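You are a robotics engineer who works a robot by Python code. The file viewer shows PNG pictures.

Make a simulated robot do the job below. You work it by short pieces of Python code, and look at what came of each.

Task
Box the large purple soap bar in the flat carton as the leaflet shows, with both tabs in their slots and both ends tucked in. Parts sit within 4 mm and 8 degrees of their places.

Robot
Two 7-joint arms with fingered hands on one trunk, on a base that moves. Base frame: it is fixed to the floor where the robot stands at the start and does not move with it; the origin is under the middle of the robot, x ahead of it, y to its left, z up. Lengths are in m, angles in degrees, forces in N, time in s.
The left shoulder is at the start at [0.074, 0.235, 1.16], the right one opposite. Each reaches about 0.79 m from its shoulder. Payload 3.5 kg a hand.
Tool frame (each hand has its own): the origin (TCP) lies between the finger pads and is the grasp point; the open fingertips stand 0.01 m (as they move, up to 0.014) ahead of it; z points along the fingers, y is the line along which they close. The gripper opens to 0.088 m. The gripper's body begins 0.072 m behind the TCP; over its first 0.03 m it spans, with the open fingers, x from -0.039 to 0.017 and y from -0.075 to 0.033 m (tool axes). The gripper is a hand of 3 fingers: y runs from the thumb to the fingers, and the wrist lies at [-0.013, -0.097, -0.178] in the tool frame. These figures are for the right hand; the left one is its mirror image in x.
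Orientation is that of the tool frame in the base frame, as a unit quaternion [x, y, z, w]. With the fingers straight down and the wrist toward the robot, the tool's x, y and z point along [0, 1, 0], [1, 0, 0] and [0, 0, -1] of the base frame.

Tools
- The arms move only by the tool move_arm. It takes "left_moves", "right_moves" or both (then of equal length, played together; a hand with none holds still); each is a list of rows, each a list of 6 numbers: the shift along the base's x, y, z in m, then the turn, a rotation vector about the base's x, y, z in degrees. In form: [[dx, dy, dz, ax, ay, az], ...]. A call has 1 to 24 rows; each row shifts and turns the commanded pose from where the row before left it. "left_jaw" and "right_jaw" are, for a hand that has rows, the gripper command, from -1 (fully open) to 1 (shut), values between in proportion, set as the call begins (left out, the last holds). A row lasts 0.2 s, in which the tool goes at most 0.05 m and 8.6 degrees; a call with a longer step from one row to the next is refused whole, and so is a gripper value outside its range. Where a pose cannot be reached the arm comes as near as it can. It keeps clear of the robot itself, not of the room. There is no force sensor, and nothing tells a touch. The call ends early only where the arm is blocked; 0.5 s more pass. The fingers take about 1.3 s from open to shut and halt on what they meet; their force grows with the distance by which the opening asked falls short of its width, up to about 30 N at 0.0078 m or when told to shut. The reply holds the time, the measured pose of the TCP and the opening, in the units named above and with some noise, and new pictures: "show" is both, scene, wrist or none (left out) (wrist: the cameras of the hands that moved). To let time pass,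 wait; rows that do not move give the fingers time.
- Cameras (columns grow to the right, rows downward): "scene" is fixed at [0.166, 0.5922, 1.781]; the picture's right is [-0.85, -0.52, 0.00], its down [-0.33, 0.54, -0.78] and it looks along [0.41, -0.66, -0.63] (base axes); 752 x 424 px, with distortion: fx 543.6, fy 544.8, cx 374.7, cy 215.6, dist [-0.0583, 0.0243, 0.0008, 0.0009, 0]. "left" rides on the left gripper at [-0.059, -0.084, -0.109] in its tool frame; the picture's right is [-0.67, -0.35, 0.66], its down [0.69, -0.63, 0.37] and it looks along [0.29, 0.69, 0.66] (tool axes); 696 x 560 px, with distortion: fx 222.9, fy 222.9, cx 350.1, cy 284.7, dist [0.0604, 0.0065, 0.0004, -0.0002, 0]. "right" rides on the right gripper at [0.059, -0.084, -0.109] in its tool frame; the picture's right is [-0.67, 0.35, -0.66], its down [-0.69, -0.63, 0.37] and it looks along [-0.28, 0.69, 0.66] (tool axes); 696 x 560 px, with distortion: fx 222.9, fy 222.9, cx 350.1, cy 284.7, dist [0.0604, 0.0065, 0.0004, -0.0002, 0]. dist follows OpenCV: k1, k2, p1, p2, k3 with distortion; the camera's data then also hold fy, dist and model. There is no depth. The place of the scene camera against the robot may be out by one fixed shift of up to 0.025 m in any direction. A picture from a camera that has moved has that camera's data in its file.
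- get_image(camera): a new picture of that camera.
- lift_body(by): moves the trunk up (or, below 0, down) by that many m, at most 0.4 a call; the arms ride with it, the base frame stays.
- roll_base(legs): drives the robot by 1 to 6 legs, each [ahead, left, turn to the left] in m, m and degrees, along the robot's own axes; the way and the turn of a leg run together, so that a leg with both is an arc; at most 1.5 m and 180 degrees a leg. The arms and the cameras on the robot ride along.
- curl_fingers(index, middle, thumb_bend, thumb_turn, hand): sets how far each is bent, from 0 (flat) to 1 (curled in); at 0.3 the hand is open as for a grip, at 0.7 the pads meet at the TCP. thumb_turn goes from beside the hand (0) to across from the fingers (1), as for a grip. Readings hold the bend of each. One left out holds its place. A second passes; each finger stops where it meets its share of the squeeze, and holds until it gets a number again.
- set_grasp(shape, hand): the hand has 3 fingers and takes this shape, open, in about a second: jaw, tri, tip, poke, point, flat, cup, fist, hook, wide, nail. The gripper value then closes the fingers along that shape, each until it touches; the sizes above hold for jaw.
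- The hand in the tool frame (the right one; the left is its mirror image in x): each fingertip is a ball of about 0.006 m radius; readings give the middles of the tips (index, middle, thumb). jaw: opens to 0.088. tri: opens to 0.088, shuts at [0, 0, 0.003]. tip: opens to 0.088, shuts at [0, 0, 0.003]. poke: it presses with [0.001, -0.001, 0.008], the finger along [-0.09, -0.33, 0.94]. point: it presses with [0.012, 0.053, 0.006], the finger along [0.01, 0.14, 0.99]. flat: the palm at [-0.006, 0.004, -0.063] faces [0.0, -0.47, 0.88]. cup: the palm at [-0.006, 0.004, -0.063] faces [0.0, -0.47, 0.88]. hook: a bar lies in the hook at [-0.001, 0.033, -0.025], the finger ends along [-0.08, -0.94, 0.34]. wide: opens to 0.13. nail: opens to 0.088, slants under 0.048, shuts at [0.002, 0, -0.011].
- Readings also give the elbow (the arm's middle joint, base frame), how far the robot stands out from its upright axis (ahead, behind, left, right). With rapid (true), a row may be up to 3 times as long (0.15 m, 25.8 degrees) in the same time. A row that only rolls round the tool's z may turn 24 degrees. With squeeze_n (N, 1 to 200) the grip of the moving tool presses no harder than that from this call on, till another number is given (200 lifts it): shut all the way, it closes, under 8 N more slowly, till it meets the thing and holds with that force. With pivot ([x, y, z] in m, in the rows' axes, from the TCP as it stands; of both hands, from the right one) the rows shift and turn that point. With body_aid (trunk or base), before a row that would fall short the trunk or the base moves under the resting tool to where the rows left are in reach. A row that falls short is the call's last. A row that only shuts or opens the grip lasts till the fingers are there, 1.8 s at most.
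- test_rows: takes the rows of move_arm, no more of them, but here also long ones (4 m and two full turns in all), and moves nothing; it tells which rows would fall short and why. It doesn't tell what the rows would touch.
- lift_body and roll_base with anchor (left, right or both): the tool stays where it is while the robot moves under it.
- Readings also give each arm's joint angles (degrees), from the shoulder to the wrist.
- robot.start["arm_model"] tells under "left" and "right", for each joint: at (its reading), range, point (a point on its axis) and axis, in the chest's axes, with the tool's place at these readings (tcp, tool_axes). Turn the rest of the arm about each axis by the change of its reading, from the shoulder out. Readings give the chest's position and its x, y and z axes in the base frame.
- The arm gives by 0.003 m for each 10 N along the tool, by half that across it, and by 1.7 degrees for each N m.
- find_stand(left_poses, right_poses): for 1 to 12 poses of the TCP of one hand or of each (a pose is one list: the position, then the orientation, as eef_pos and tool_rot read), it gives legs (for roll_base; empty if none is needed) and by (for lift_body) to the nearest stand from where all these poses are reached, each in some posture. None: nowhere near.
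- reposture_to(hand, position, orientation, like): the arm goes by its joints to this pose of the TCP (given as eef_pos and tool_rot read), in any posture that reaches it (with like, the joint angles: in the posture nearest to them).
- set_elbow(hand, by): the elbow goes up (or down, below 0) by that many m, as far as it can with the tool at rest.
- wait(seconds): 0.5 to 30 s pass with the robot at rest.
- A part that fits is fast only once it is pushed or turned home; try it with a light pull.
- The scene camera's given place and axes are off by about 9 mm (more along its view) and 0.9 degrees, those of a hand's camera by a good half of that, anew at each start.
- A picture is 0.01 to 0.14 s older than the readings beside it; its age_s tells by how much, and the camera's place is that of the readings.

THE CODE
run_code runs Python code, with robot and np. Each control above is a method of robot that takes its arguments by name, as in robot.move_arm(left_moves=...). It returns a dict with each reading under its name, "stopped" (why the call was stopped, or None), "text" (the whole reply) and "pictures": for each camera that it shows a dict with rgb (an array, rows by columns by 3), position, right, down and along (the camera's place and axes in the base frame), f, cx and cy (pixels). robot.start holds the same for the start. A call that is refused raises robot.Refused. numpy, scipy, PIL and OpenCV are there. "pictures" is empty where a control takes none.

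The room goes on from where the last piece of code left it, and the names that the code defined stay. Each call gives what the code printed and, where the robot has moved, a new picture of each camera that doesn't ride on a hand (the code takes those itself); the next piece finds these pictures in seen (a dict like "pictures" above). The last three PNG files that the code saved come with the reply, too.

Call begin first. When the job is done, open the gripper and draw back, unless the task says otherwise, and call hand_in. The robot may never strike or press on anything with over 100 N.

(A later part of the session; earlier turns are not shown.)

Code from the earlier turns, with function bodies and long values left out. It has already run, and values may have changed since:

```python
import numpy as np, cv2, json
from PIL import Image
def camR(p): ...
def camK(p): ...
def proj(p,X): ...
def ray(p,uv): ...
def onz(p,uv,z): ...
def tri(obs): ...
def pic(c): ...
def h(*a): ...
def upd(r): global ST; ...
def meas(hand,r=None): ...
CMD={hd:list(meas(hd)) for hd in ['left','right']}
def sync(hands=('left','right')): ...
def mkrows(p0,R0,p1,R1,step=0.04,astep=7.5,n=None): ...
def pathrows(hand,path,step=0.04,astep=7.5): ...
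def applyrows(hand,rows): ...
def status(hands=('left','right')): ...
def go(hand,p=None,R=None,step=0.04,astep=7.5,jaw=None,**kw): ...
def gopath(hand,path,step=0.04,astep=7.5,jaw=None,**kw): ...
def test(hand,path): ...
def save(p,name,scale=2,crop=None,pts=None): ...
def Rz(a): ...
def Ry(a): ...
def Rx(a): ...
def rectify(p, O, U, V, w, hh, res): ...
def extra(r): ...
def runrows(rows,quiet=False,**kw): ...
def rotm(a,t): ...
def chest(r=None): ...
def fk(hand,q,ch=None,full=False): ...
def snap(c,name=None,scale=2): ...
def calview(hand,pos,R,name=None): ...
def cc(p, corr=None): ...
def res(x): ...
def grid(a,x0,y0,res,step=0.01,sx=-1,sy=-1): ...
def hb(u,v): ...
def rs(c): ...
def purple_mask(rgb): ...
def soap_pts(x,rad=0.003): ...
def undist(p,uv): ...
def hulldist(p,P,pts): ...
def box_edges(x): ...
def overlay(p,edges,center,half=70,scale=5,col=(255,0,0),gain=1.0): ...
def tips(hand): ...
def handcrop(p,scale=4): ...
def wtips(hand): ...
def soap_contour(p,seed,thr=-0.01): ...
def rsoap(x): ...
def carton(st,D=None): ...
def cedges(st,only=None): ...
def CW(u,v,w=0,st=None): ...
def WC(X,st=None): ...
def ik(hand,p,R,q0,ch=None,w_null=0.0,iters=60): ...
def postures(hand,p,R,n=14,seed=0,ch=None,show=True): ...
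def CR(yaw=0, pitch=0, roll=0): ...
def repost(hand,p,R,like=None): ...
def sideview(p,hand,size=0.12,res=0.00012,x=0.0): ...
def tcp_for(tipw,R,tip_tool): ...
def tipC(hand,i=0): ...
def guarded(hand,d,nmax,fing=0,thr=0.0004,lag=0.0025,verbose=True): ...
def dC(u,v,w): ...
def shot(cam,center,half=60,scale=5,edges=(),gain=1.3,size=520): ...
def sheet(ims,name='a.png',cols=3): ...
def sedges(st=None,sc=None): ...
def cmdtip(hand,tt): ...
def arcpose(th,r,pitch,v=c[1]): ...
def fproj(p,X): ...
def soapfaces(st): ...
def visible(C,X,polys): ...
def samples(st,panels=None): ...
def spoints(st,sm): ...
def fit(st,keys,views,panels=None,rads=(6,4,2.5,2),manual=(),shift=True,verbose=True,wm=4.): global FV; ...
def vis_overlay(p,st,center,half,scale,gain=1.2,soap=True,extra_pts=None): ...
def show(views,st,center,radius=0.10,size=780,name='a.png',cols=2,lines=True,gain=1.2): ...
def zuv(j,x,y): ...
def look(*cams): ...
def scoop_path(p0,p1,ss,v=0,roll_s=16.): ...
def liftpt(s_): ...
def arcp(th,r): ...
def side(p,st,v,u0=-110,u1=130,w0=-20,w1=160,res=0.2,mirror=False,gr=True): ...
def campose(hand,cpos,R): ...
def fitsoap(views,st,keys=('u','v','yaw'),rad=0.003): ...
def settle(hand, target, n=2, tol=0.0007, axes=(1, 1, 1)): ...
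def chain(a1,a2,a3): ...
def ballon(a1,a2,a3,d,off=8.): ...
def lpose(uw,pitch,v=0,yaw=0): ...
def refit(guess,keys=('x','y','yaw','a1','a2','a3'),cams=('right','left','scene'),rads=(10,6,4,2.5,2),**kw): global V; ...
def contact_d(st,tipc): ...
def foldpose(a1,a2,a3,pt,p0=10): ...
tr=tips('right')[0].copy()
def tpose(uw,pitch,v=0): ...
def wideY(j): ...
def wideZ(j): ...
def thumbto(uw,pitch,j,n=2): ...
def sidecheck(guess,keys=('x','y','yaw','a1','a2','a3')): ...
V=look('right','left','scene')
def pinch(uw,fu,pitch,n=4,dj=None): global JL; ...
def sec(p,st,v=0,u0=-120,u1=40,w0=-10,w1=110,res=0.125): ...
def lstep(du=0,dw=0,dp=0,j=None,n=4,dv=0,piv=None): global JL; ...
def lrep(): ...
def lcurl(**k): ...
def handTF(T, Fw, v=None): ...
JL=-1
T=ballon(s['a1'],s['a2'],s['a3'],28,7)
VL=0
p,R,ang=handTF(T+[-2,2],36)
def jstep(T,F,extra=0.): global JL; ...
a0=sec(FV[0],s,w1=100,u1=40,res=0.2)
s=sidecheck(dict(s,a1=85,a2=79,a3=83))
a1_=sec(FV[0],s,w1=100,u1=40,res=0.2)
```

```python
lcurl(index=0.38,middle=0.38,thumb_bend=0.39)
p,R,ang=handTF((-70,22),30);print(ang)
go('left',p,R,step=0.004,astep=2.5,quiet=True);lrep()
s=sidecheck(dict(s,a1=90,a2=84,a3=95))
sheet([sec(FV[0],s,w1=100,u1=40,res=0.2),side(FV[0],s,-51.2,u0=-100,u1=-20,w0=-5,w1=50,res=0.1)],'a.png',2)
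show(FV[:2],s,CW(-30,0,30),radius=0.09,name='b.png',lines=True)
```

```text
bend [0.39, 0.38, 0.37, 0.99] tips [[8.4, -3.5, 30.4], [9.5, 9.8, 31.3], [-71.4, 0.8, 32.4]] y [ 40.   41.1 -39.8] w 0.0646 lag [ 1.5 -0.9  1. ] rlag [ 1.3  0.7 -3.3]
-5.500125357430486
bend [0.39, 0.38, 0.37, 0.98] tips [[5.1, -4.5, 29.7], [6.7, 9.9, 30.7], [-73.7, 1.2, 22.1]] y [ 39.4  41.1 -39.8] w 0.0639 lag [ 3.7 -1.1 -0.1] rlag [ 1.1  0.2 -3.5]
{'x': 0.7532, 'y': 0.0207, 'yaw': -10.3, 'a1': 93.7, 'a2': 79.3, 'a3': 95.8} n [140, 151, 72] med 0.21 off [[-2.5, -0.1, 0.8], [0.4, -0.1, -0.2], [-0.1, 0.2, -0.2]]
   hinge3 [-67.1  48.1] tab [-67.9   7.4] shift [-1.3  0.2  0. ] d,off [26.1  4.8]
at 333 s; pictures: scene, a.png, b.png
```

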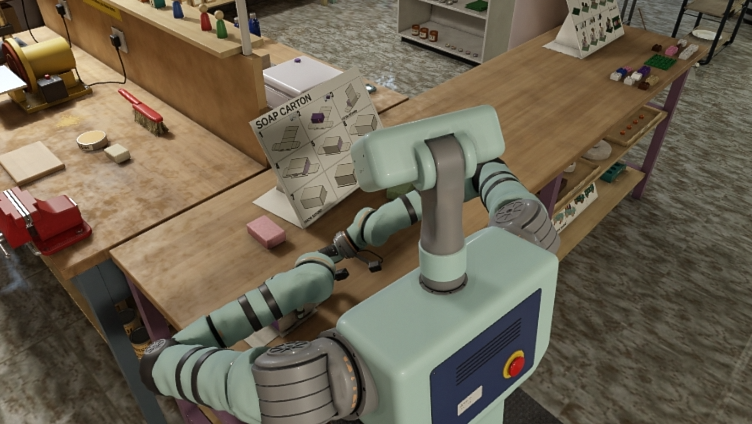

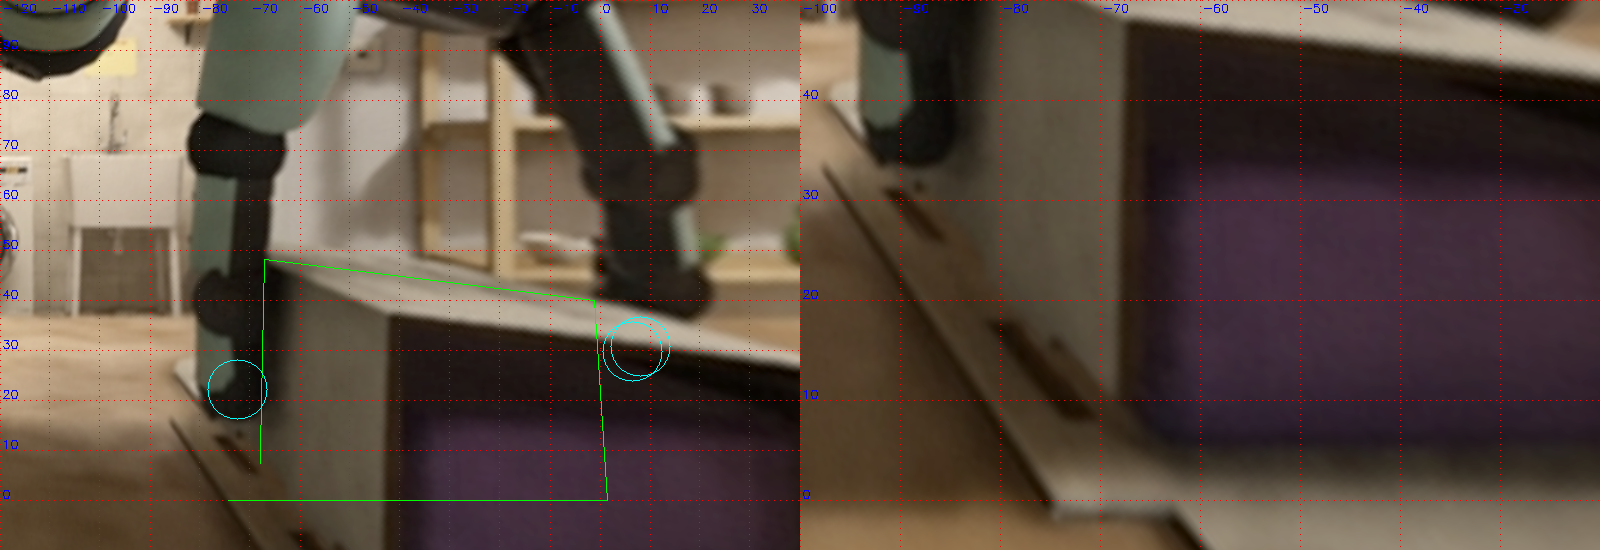

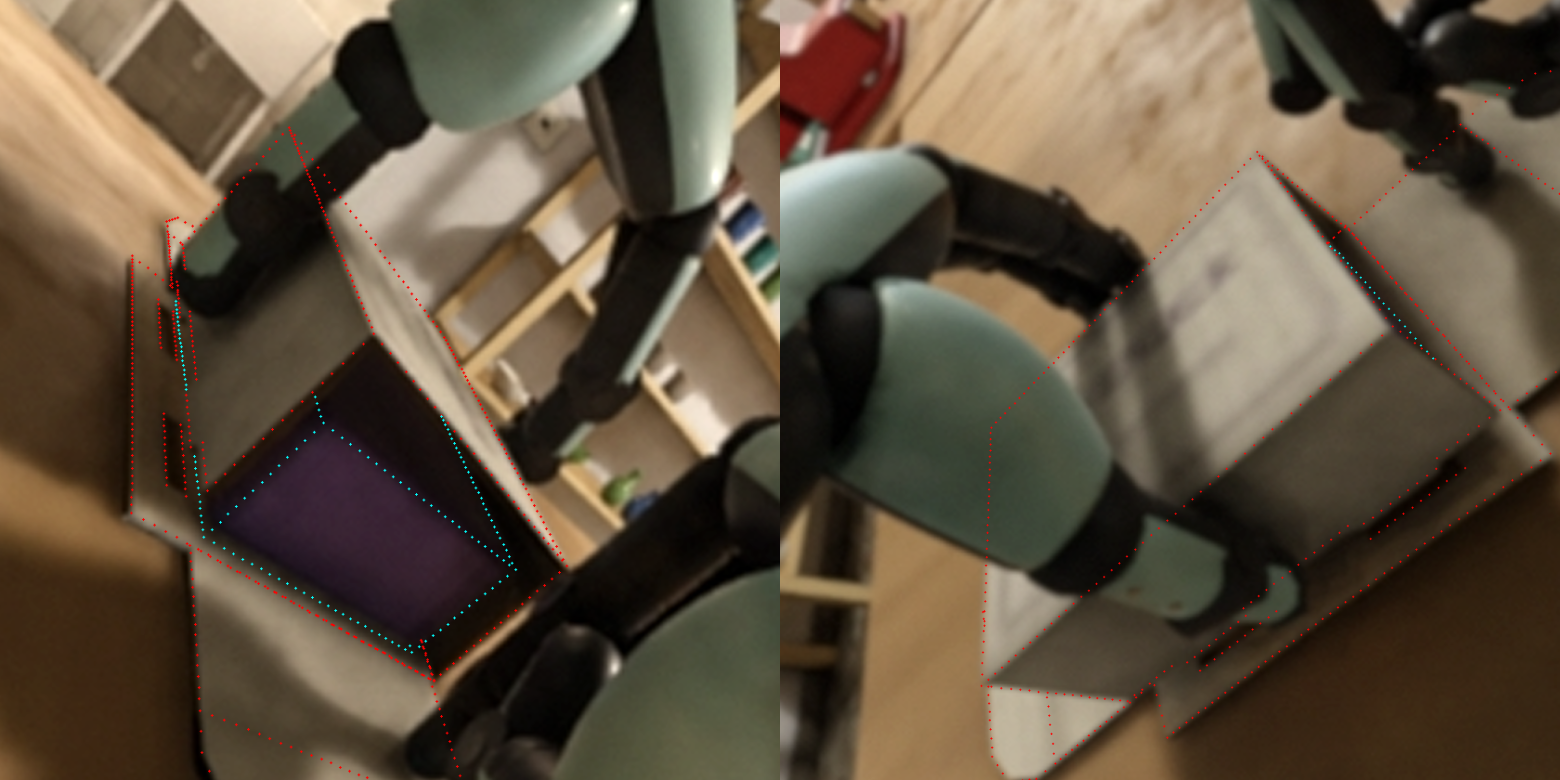

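```python
lstep(du=2.0,dw=-3.5,dp=-1,piv=(6,0,30))
s=sidecheck(dict(s,a1=92,a2=85,a3=93))
Image.fromarray(side(FV[0],s,-51.2,u0=-90,u1=-40,w0=-10,w1=50,res=0.07)).save('a.png')
show(FV[:2],s,CW(-66,-25,5),radius=0.04,name='b.png',lines=False,gain=1.8)
```

```text
j -0.709 tips [[8.5, -5.8, 27.0], [10.1, 8.6, 27.8], [-70.2, -0.5, 17.9]] y [ 39.4  41.1 -39.8] cmd 61.3 w 0.0635 lag [ 2.3  0.3 -0.7]
{'x': 0.7533, 'y': 0.0212, 'yaw': -10.3, 'a1': 90.7, 'a2': 85.6, 'a3': 95.6} n [148, 161, 51] med 0.23 off [[-2.6, 0.0, 1.0], [0.3, -1.9, -1.5], [-0.1, 0.2, -0.2]]
   hinge3 [-65.4  44.3] tab [-64.    3.6] shift [-1.3  0.7  0. ] d,off [26.3  4.3]
at 334 s; pictures: scene, a.png, b.png
```

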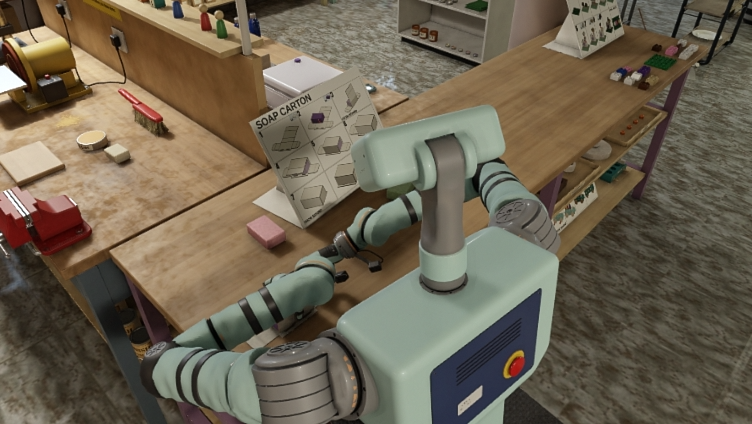

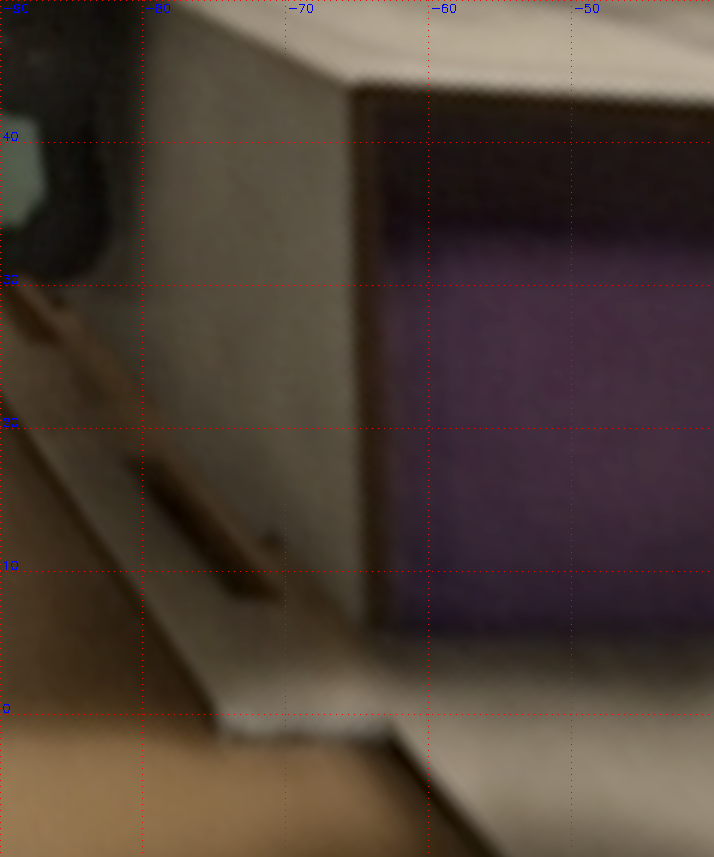

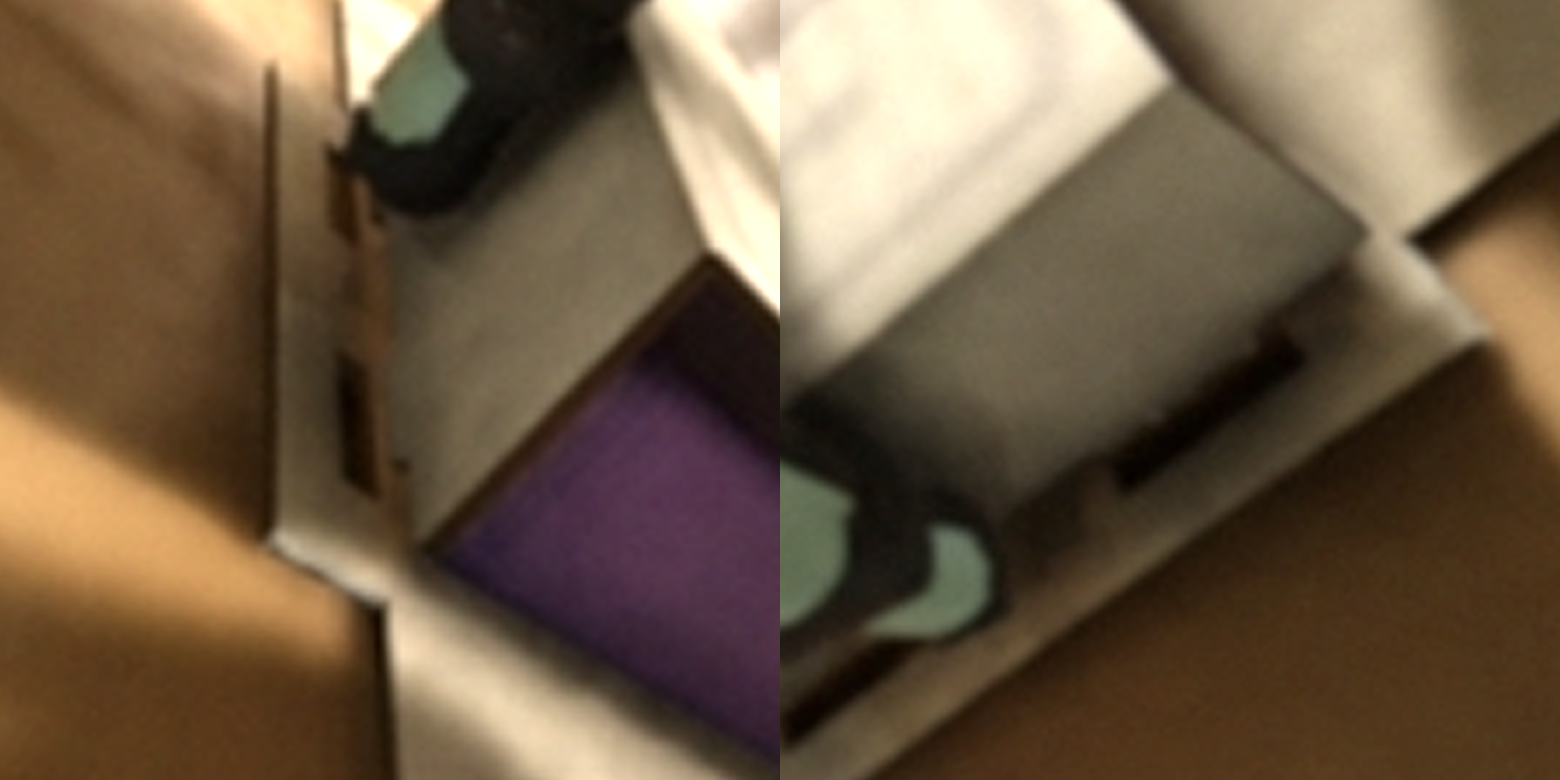

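```python
lcurl(thumb_bend=0.38)
lstep(du=-0.7,dw=-2.2)
s=sidecheck(dict(s,a1=91,a2=88,a3=90))
Image.fromarray(side(FV[0],s,-51.2,u0=-90,u1=-40,w0=-10,w1=50,res=0.07)).save('a.png')
show(FV[:2],s,CW(-66,-25,5),radius=0.04,name='b.png',lines=False,gain=1.8)
```

```text
bend [0.26, 0.38, 0.35, 0.99] tips [[22.0, -4.6, 31.2], [9.6, 9.5, 25.5], [-70.8, 0.8, 15.9]] y [ 53.7  40.8 -40.2] w 0.0797 lag [ 2.6 -0.6  0.9] rlag [ 1.3  0.7 -3.5]
j -0.709 tips [[13.9, -6.6, 25.5], [10.0, 8.6, 25.1], [-72.7, -1.8, 18.0]] y [ 44.7  40.8 -42.2] cmd 61.3 w 0.0725 lag [ 1.5  0.3 -0.9]
{'x': 0.7537, 'y': 0.0225, 'yaw': -9.6, 'a1': 91.2, 'a2': 83.4, 'a3': 92.5} n [138, 136, 44] med 0.25 off [[-0.4, -0.4, 0.9], [0.6, 0.1, -0.8], [-0.1, 0.3, -0.2]]
   hinge3 [-65.6  46.2] tab [-67.6   5.5] shift [-1.2  2.   0. ] d,off [28.4  4.6]
at 337 s; pictures: scene, a.png, b.png
```

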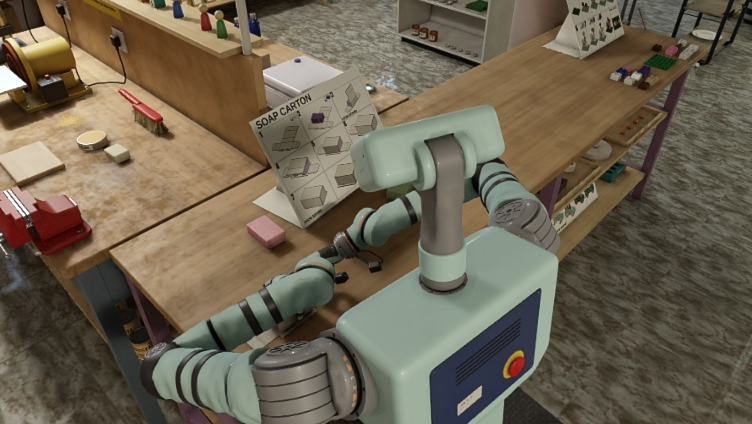

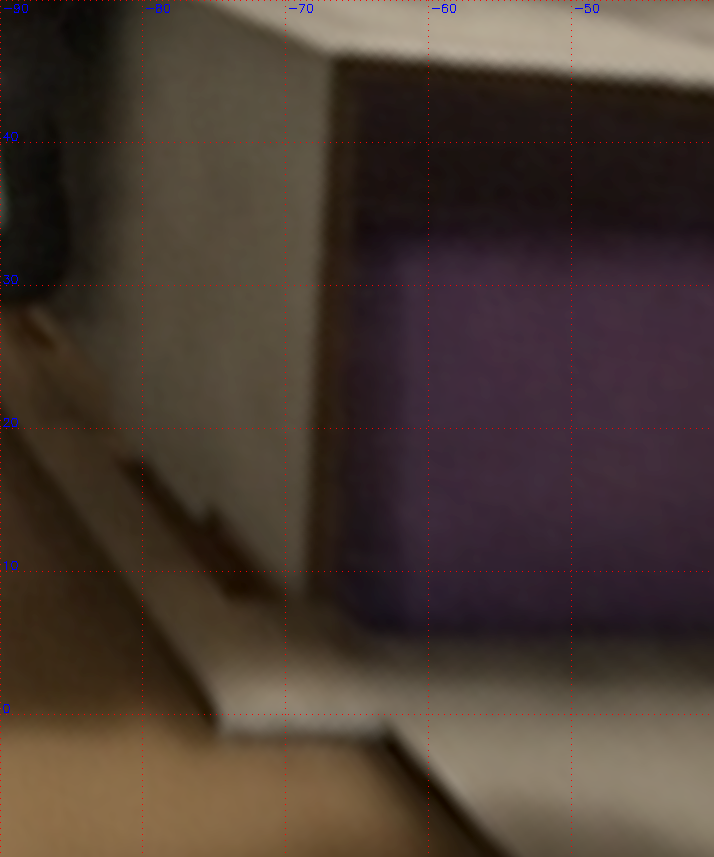

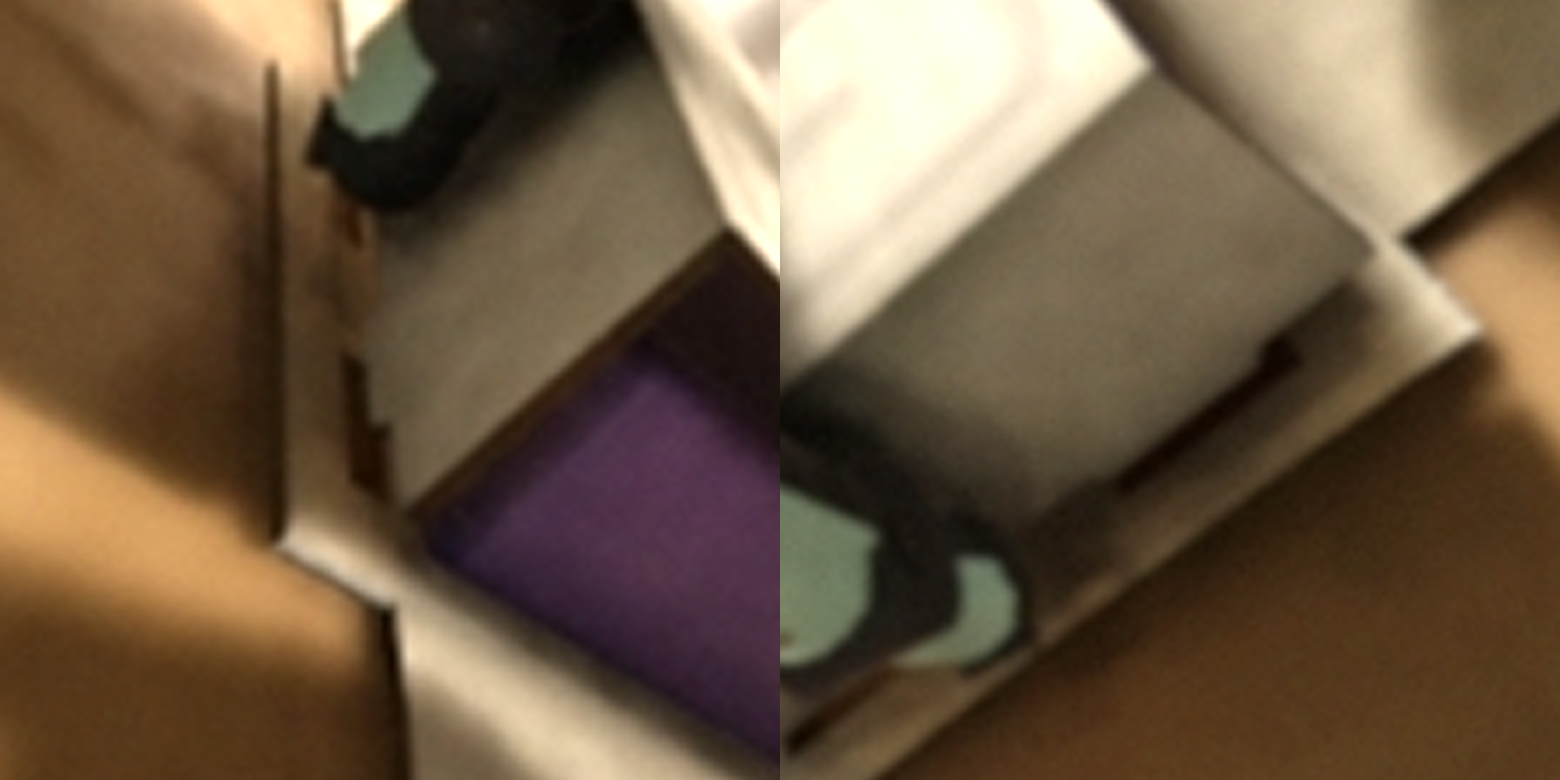

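```python
lstep(du=0.8,dw=-3,dp=-0.8,piv=(8,0,25))
s=sidecheck(dict(s,a1=91,a2=88,a3=90))
Image.fromarray(side(FV[0],s,-51.2,u0=-90,u1=-40,w0=-10,w1=50,res=0.07)).save('a.png')
show(FV[:2],s,CW(-66,-25,5),radius=0.04,name='b.png',lines=False,gain=1.8)
```

```text
j -0.709 tips [[8.2, -4.1, 21.5], [11.1, 8.8, 23.6], [-65.8, 0.2, 14.3]] y [ 37.3  40.4 -37. ] cmd 61.3 w 0.0594 lag [ 0.7 -0.7 -1.2]
{'x': 0.7543, 'y': 0.0225, 'yaw': -9.8, 'a1': 92.7, 'a2': 80.7, 'a3': 103.8} n [144, 142, 45] med 0.21 off [[-0.2, -0.2, 0.5], [2.0, -0.1, 0.0], [-0.0, 0.2, -0.1]]
   hinge3 [-66.5  47.5] tab [-61.3   7.1] shift [-0.6  2.2  0. ] d,off [33.   2.9]
at 338 s; pictures: scene, a.png, b.png
```

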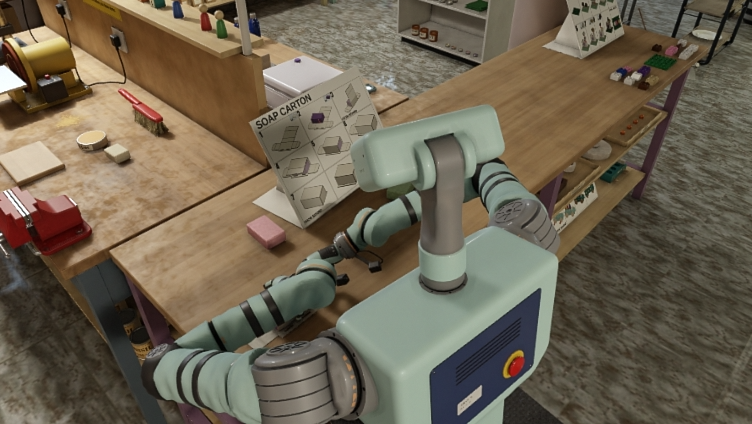

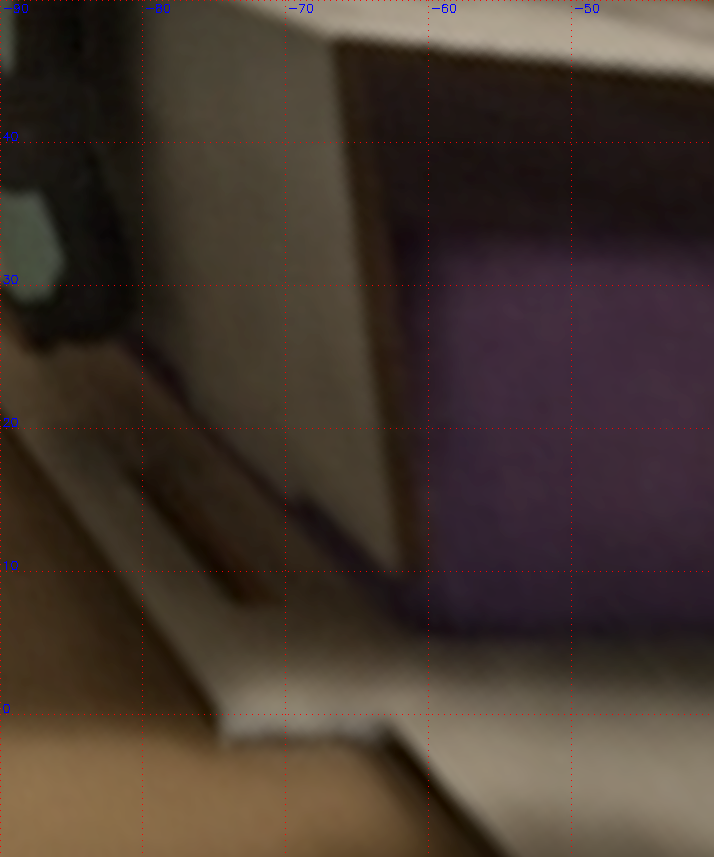

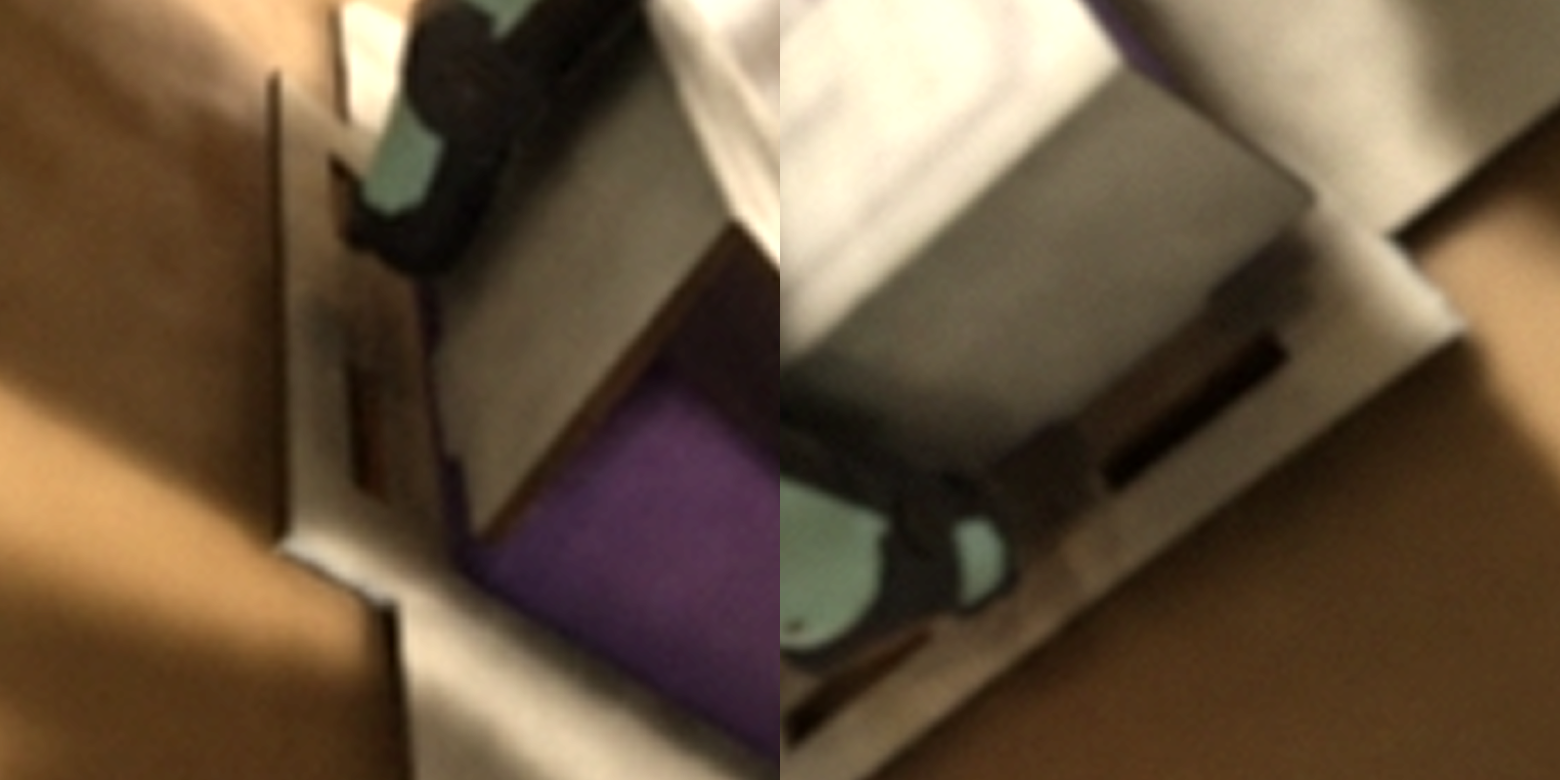

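```python
CS=dict(s)
print(tr,tips('right'),np.round(tipC('right'),1))
def rtip(u,v,w,R): return (tcp_for(CW(u,v,w),R,tr),R)
R0=CMD['right'][1];R1=CR(80,-35);c0=WC(CMD['right'][0]+R0.apply(tr));print(c0)
path=[rtip(c0[0],c0[1]-3,20,R0),rtip(-35,-85,62,R1),rtip(-56,-36,58,R1)]
print(test('right',path)['text'])
gopath('right',path,step=0.02,astep=5)
lrep()
s=sidecheck(dict(s))
print(np.round(WC(wtips('right')[0],s),1))
show(FV,s,CW(-40,-10,30),radius=0.09,name='b.png',lines=True)
```

```text
[ 0.002  -0.0009  0.0019] [[ 0.0011  0.0018  0.0031]
 [-0.0077 -0.0027 -0.0385]
 [ 0.0052 -0.0025 -0.0336]] [-11.5 -75.2   3.4]
[-12.6101 -75.9745   3.    ]
every row is in reach
right fingertips at the last pose, as now bent (base frame): [[0.695, -0.001, 0.921], [0.694, -0.031, 0.953], [0.683, -0.023, 0.949]]
right pos [ 0.6956 -0.0038  0.922 ] err mm [ 0.9  0.6 -0.4] rot err [-0.1  0.1 -0.2] w 0.0 q [55.6, 51.1, -60.5, 113.9, 118.4, -29.4, -41.3]
bend [0.38, 0.38, 0.38, 0.99] tips [[11.6, -4.8, 21.6], [11.8, 6.8, 23.7], [-64.9, -0.4, 13.5]] y [ 40.1  40.4 -36.9] w 0.063 lag [ 0.7 -1.  -1.1] rlag [-0.8 -0.8  0.4]
{'x': 0.7547, 'y': 0.0216, 'yaw': -9.9, 'a1': 91.0, 'a2': 83.5, 'a3': 101.4} n [147, 159, 46] med 0.24 off [[-2.3, 0.3, 0.5], [2.4, -1.1, -0.0], [0.0, 0.1, -0.0]]
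   hinge3 [-65.4  46.3] tab [-61.2   5.9] shift [ 0.6 -0.8  0. ] d,off [32.7  3.5]
[-55.8 -33.2  57.3]
at 340 s; pictures: scene, b.png
```

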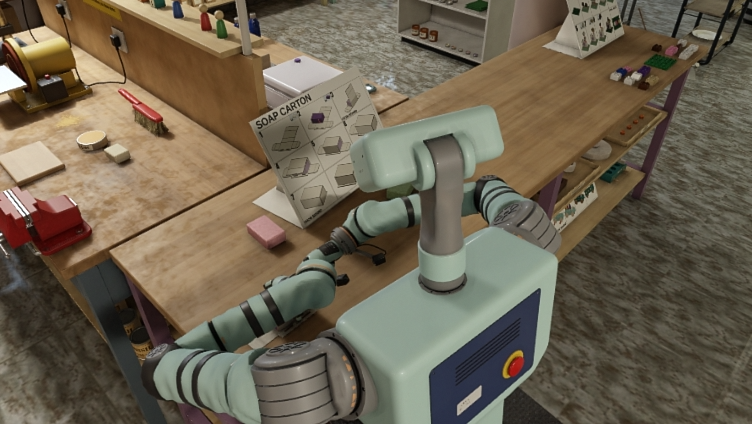

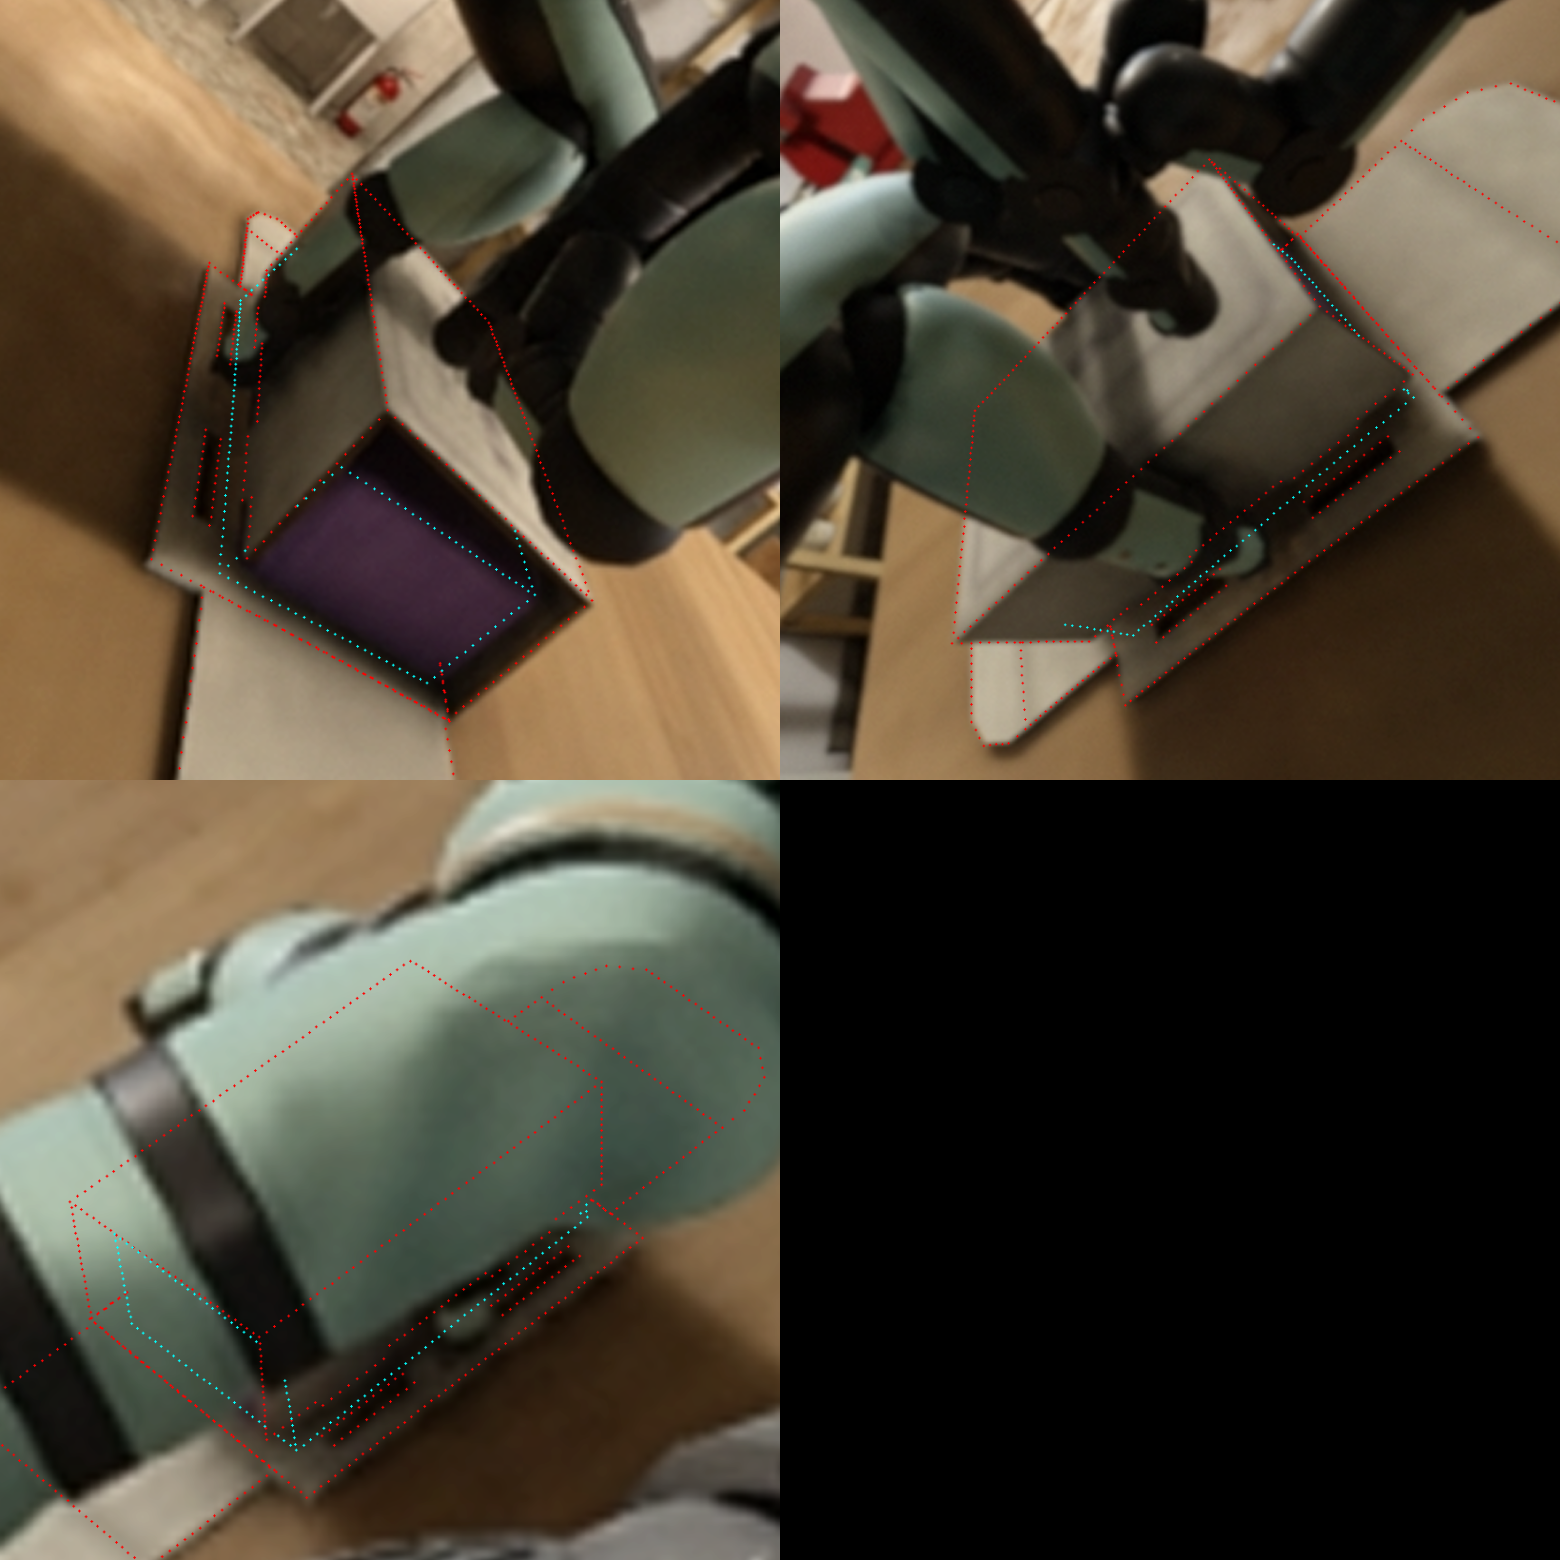

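```python
CS=dict(s)
go('right',*rtip(-56,-36,47,R1),step=0.004,quiet=True);lrep()
runrows({'left':[[0]*6]},quiet=True,squeeze_n=6)
lcurl(index=0.38,middle=0.38,thumb_bend=0.37)
upd(robot.wait(seconds=0.8));lrep()
s=sidecheck(dict(s,a1=91,a2=88,a3=92))
Image.fromarray(side(FV[0],s,-51.2,u0=-90,u1=10,w0=-10,w1=50,res=0.08)).save('a.png')
show(FV[:2],s,CW(-66,-25,5),radius=0.045,name='b.png',lines=False,gain=1.8)
```

```text
bend [0.38, 0.38, 0.38, 0.99] tips [[11.0, -4.1, 21.5], [11.1, 7.5, 23.6], [-65.5, 0.2, 13.0]] y [ 40.1  40.4 -36.9] w 0.0629 lag [ 0.7 -0.9 -0.8] rlag [-0.5 -0.1 -1.6]
bend [0.38, 0.38, 0.36, 0.98] tips [[11.9, -5.4, 23.2], [10.9, 7.5, 23.6], [-71.3, 0.5, 11.9]] y [ 41.5  40.4 -42.6] w 0.0696 lag [ 0.9 -1.  -1. ] rlag [ 1.1  1.  -0.9]
bend [0.37, 0.38, 0.38, 0.98] tips [[11.9, -5.5, 23.0], [10.9, 7.4, 23.4], [-75.3, 0.8, 14.0]] y [ 41.5  40.4 -46.1] w 0.0734 lag [ 1.  -0.8 -0.8] rlag [ 1.   1.1 -0.9]
{'x': 0.7547, 'y': 0.0215, 'yaw': -9.9, 'a1': 91.2, 'a2': 86.3, 'a3': 84.6} n [117, 133, 39] med 0.23 off [[-2.8, 0.5, 0.6], [2.4, -1.2, 0.1], [-0.0, -0.0, -0.0]]
   hinge3 [-65.8  42.9] tab [-71.4   2.6] shift [-0.  -0.1  0. ] d,off [29.9  5.4]
at 344 s; pictures: scene, a.png, b.png
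```

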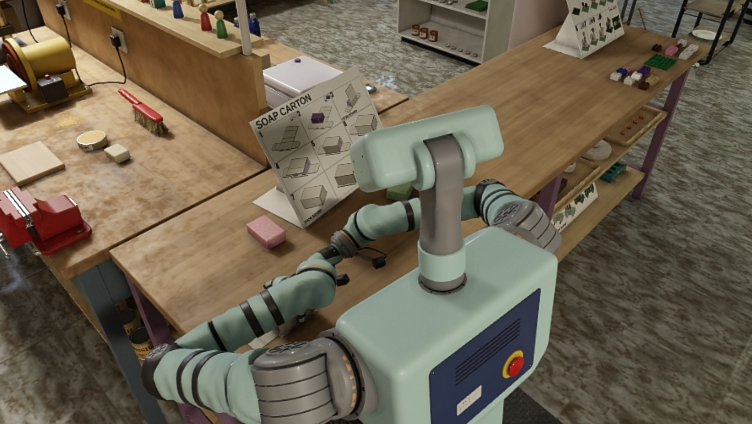

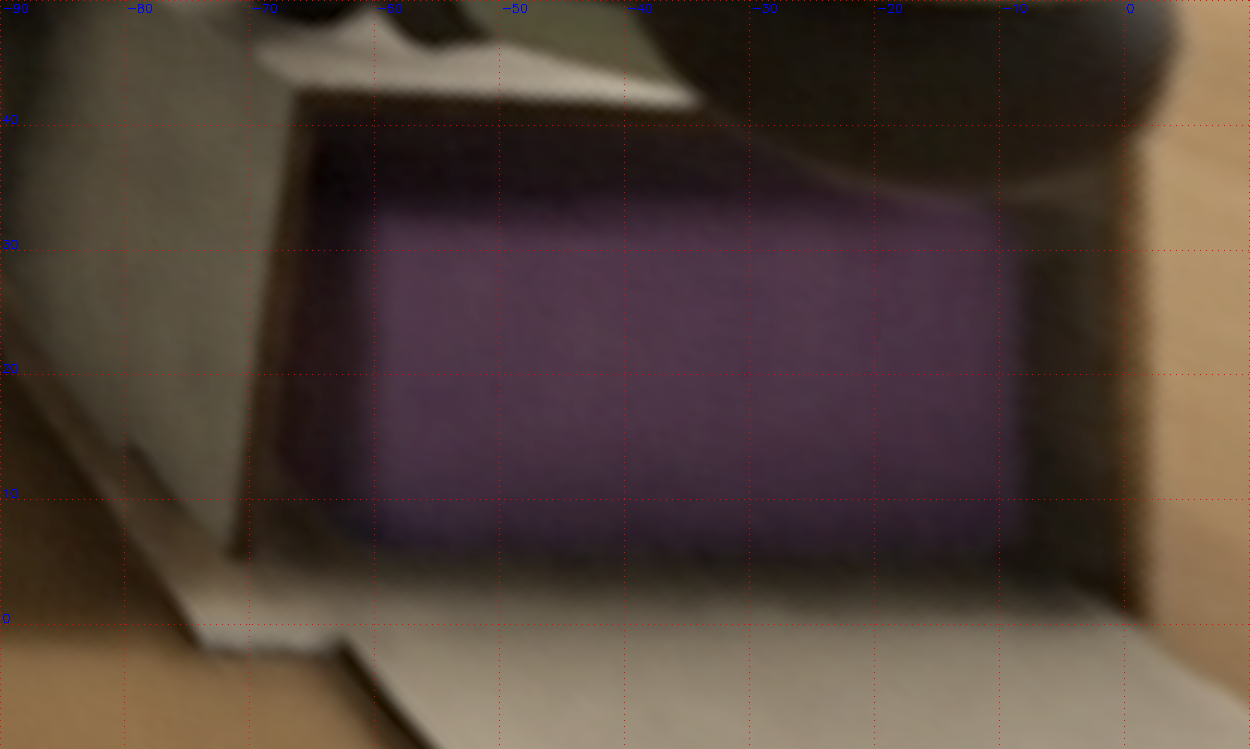

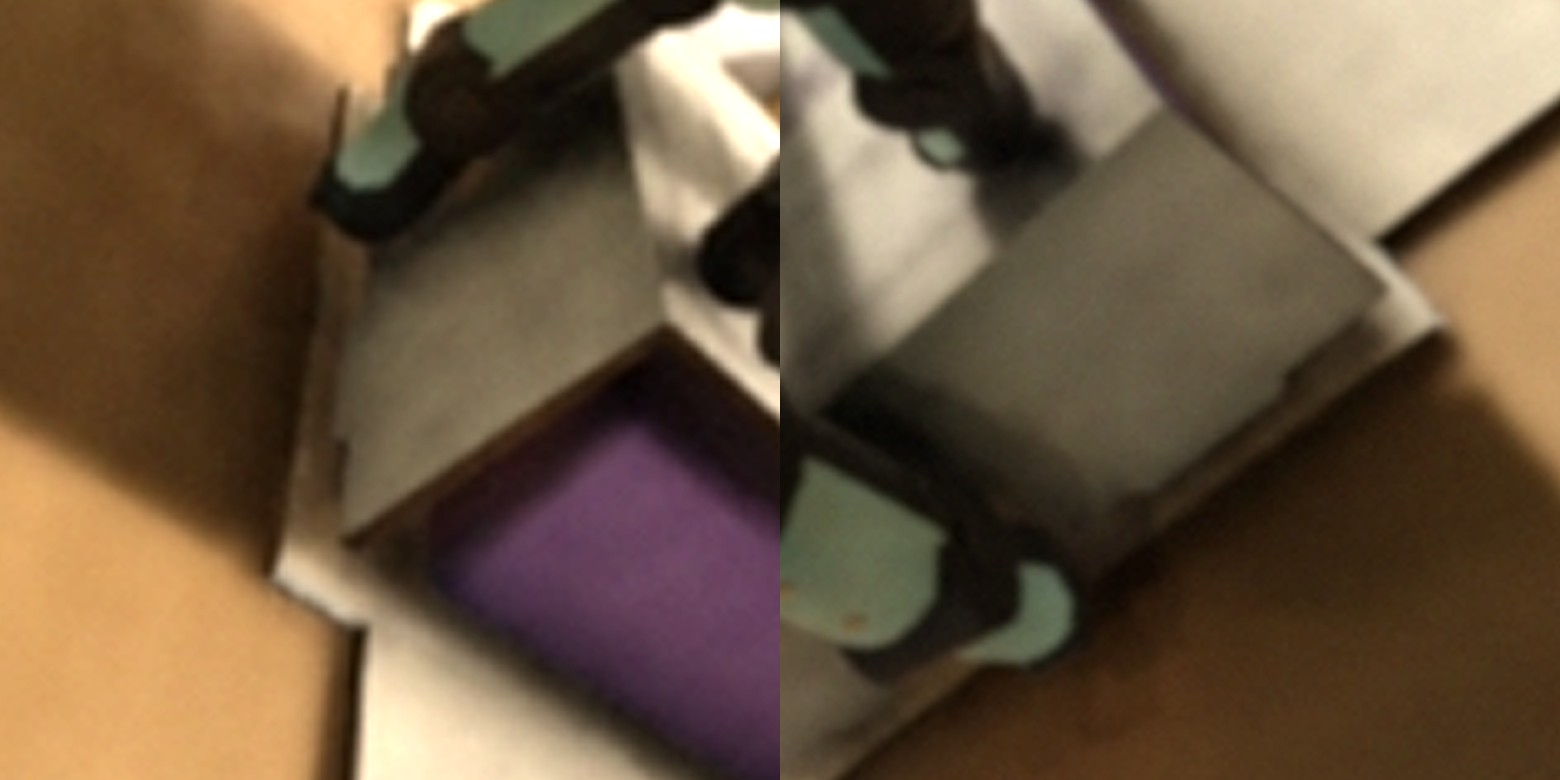

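```python
go('right',*rtip(-56,-36,44,R1),step=0.002,quiet=True);lrep()
lcurl(thumb_bend=0.42)
upd(robot.wait(seconds=0.8));lrep()
s=sidecheck(dict(s,a1=91,a2=89,a3=90))
Image.fromarray(side(FV[0],s,-51.2,u0=-90,u1=10,w0=-10,w1=50,res=0.08)).save('a.png')
show(FV[:2],s,CW(-66,-25,5),radius=0.045,name='b.png',lines=False,gain=1.8)
```

```text
bend [0.38, 0.38, 0.34, 0.99] tips [[12.1, -6.6, 22.2], [11.1, 7.6, 23.7], [-72.0, 0.4, 11.8]] y [ 41.3  40.4 -43.5] w 0.07 lag [ 0.8 -1.  -1.1] rlag [-0.1  0.9  0.2]
bend [0.38, 0.38, 0.41, 0.99] tips [[11.8, -6.9, 23.1], [10.8, 7.6, 23.4], [-69.3, 0.9, 13.3]] y [ 41.5  40.4 -40.3] w 0.0667 lag [ 1.1 -1.  -0.8] rlag [-0.1  0.9  0.2]
bend [0.35, 0.38, 0.41, 0.99] tips [[14.8, -5.0, 22.8], [10.7, 7.1, 23.6], [-67.1, 0.1, 11.7]] y [ 44.5  40.4 -38.2] w 0.0671 lag [ 1.2 -0.6 -1. ] rlag [-0.4  1.1  0.2]
{'x': 0.7563, 'y': 0.0199, 'yaw': -10.7, 'a1': 90.2, 'a2': 90.4, 'a3': 89.4} n [117, 132, 48] med 0.21 off [[-1.4, 0.3, 0.0], [2.5, -1.6, -0.0], [0.1, 0.0, 0.0]]
   hinge3 [-65.2  39.2] tab [-65.1  -1.5] shift [ 1.8 -1.5  0. ] d,off [27.5  3.8]
at 347 s; pictures: scene, a.png, b.png
```

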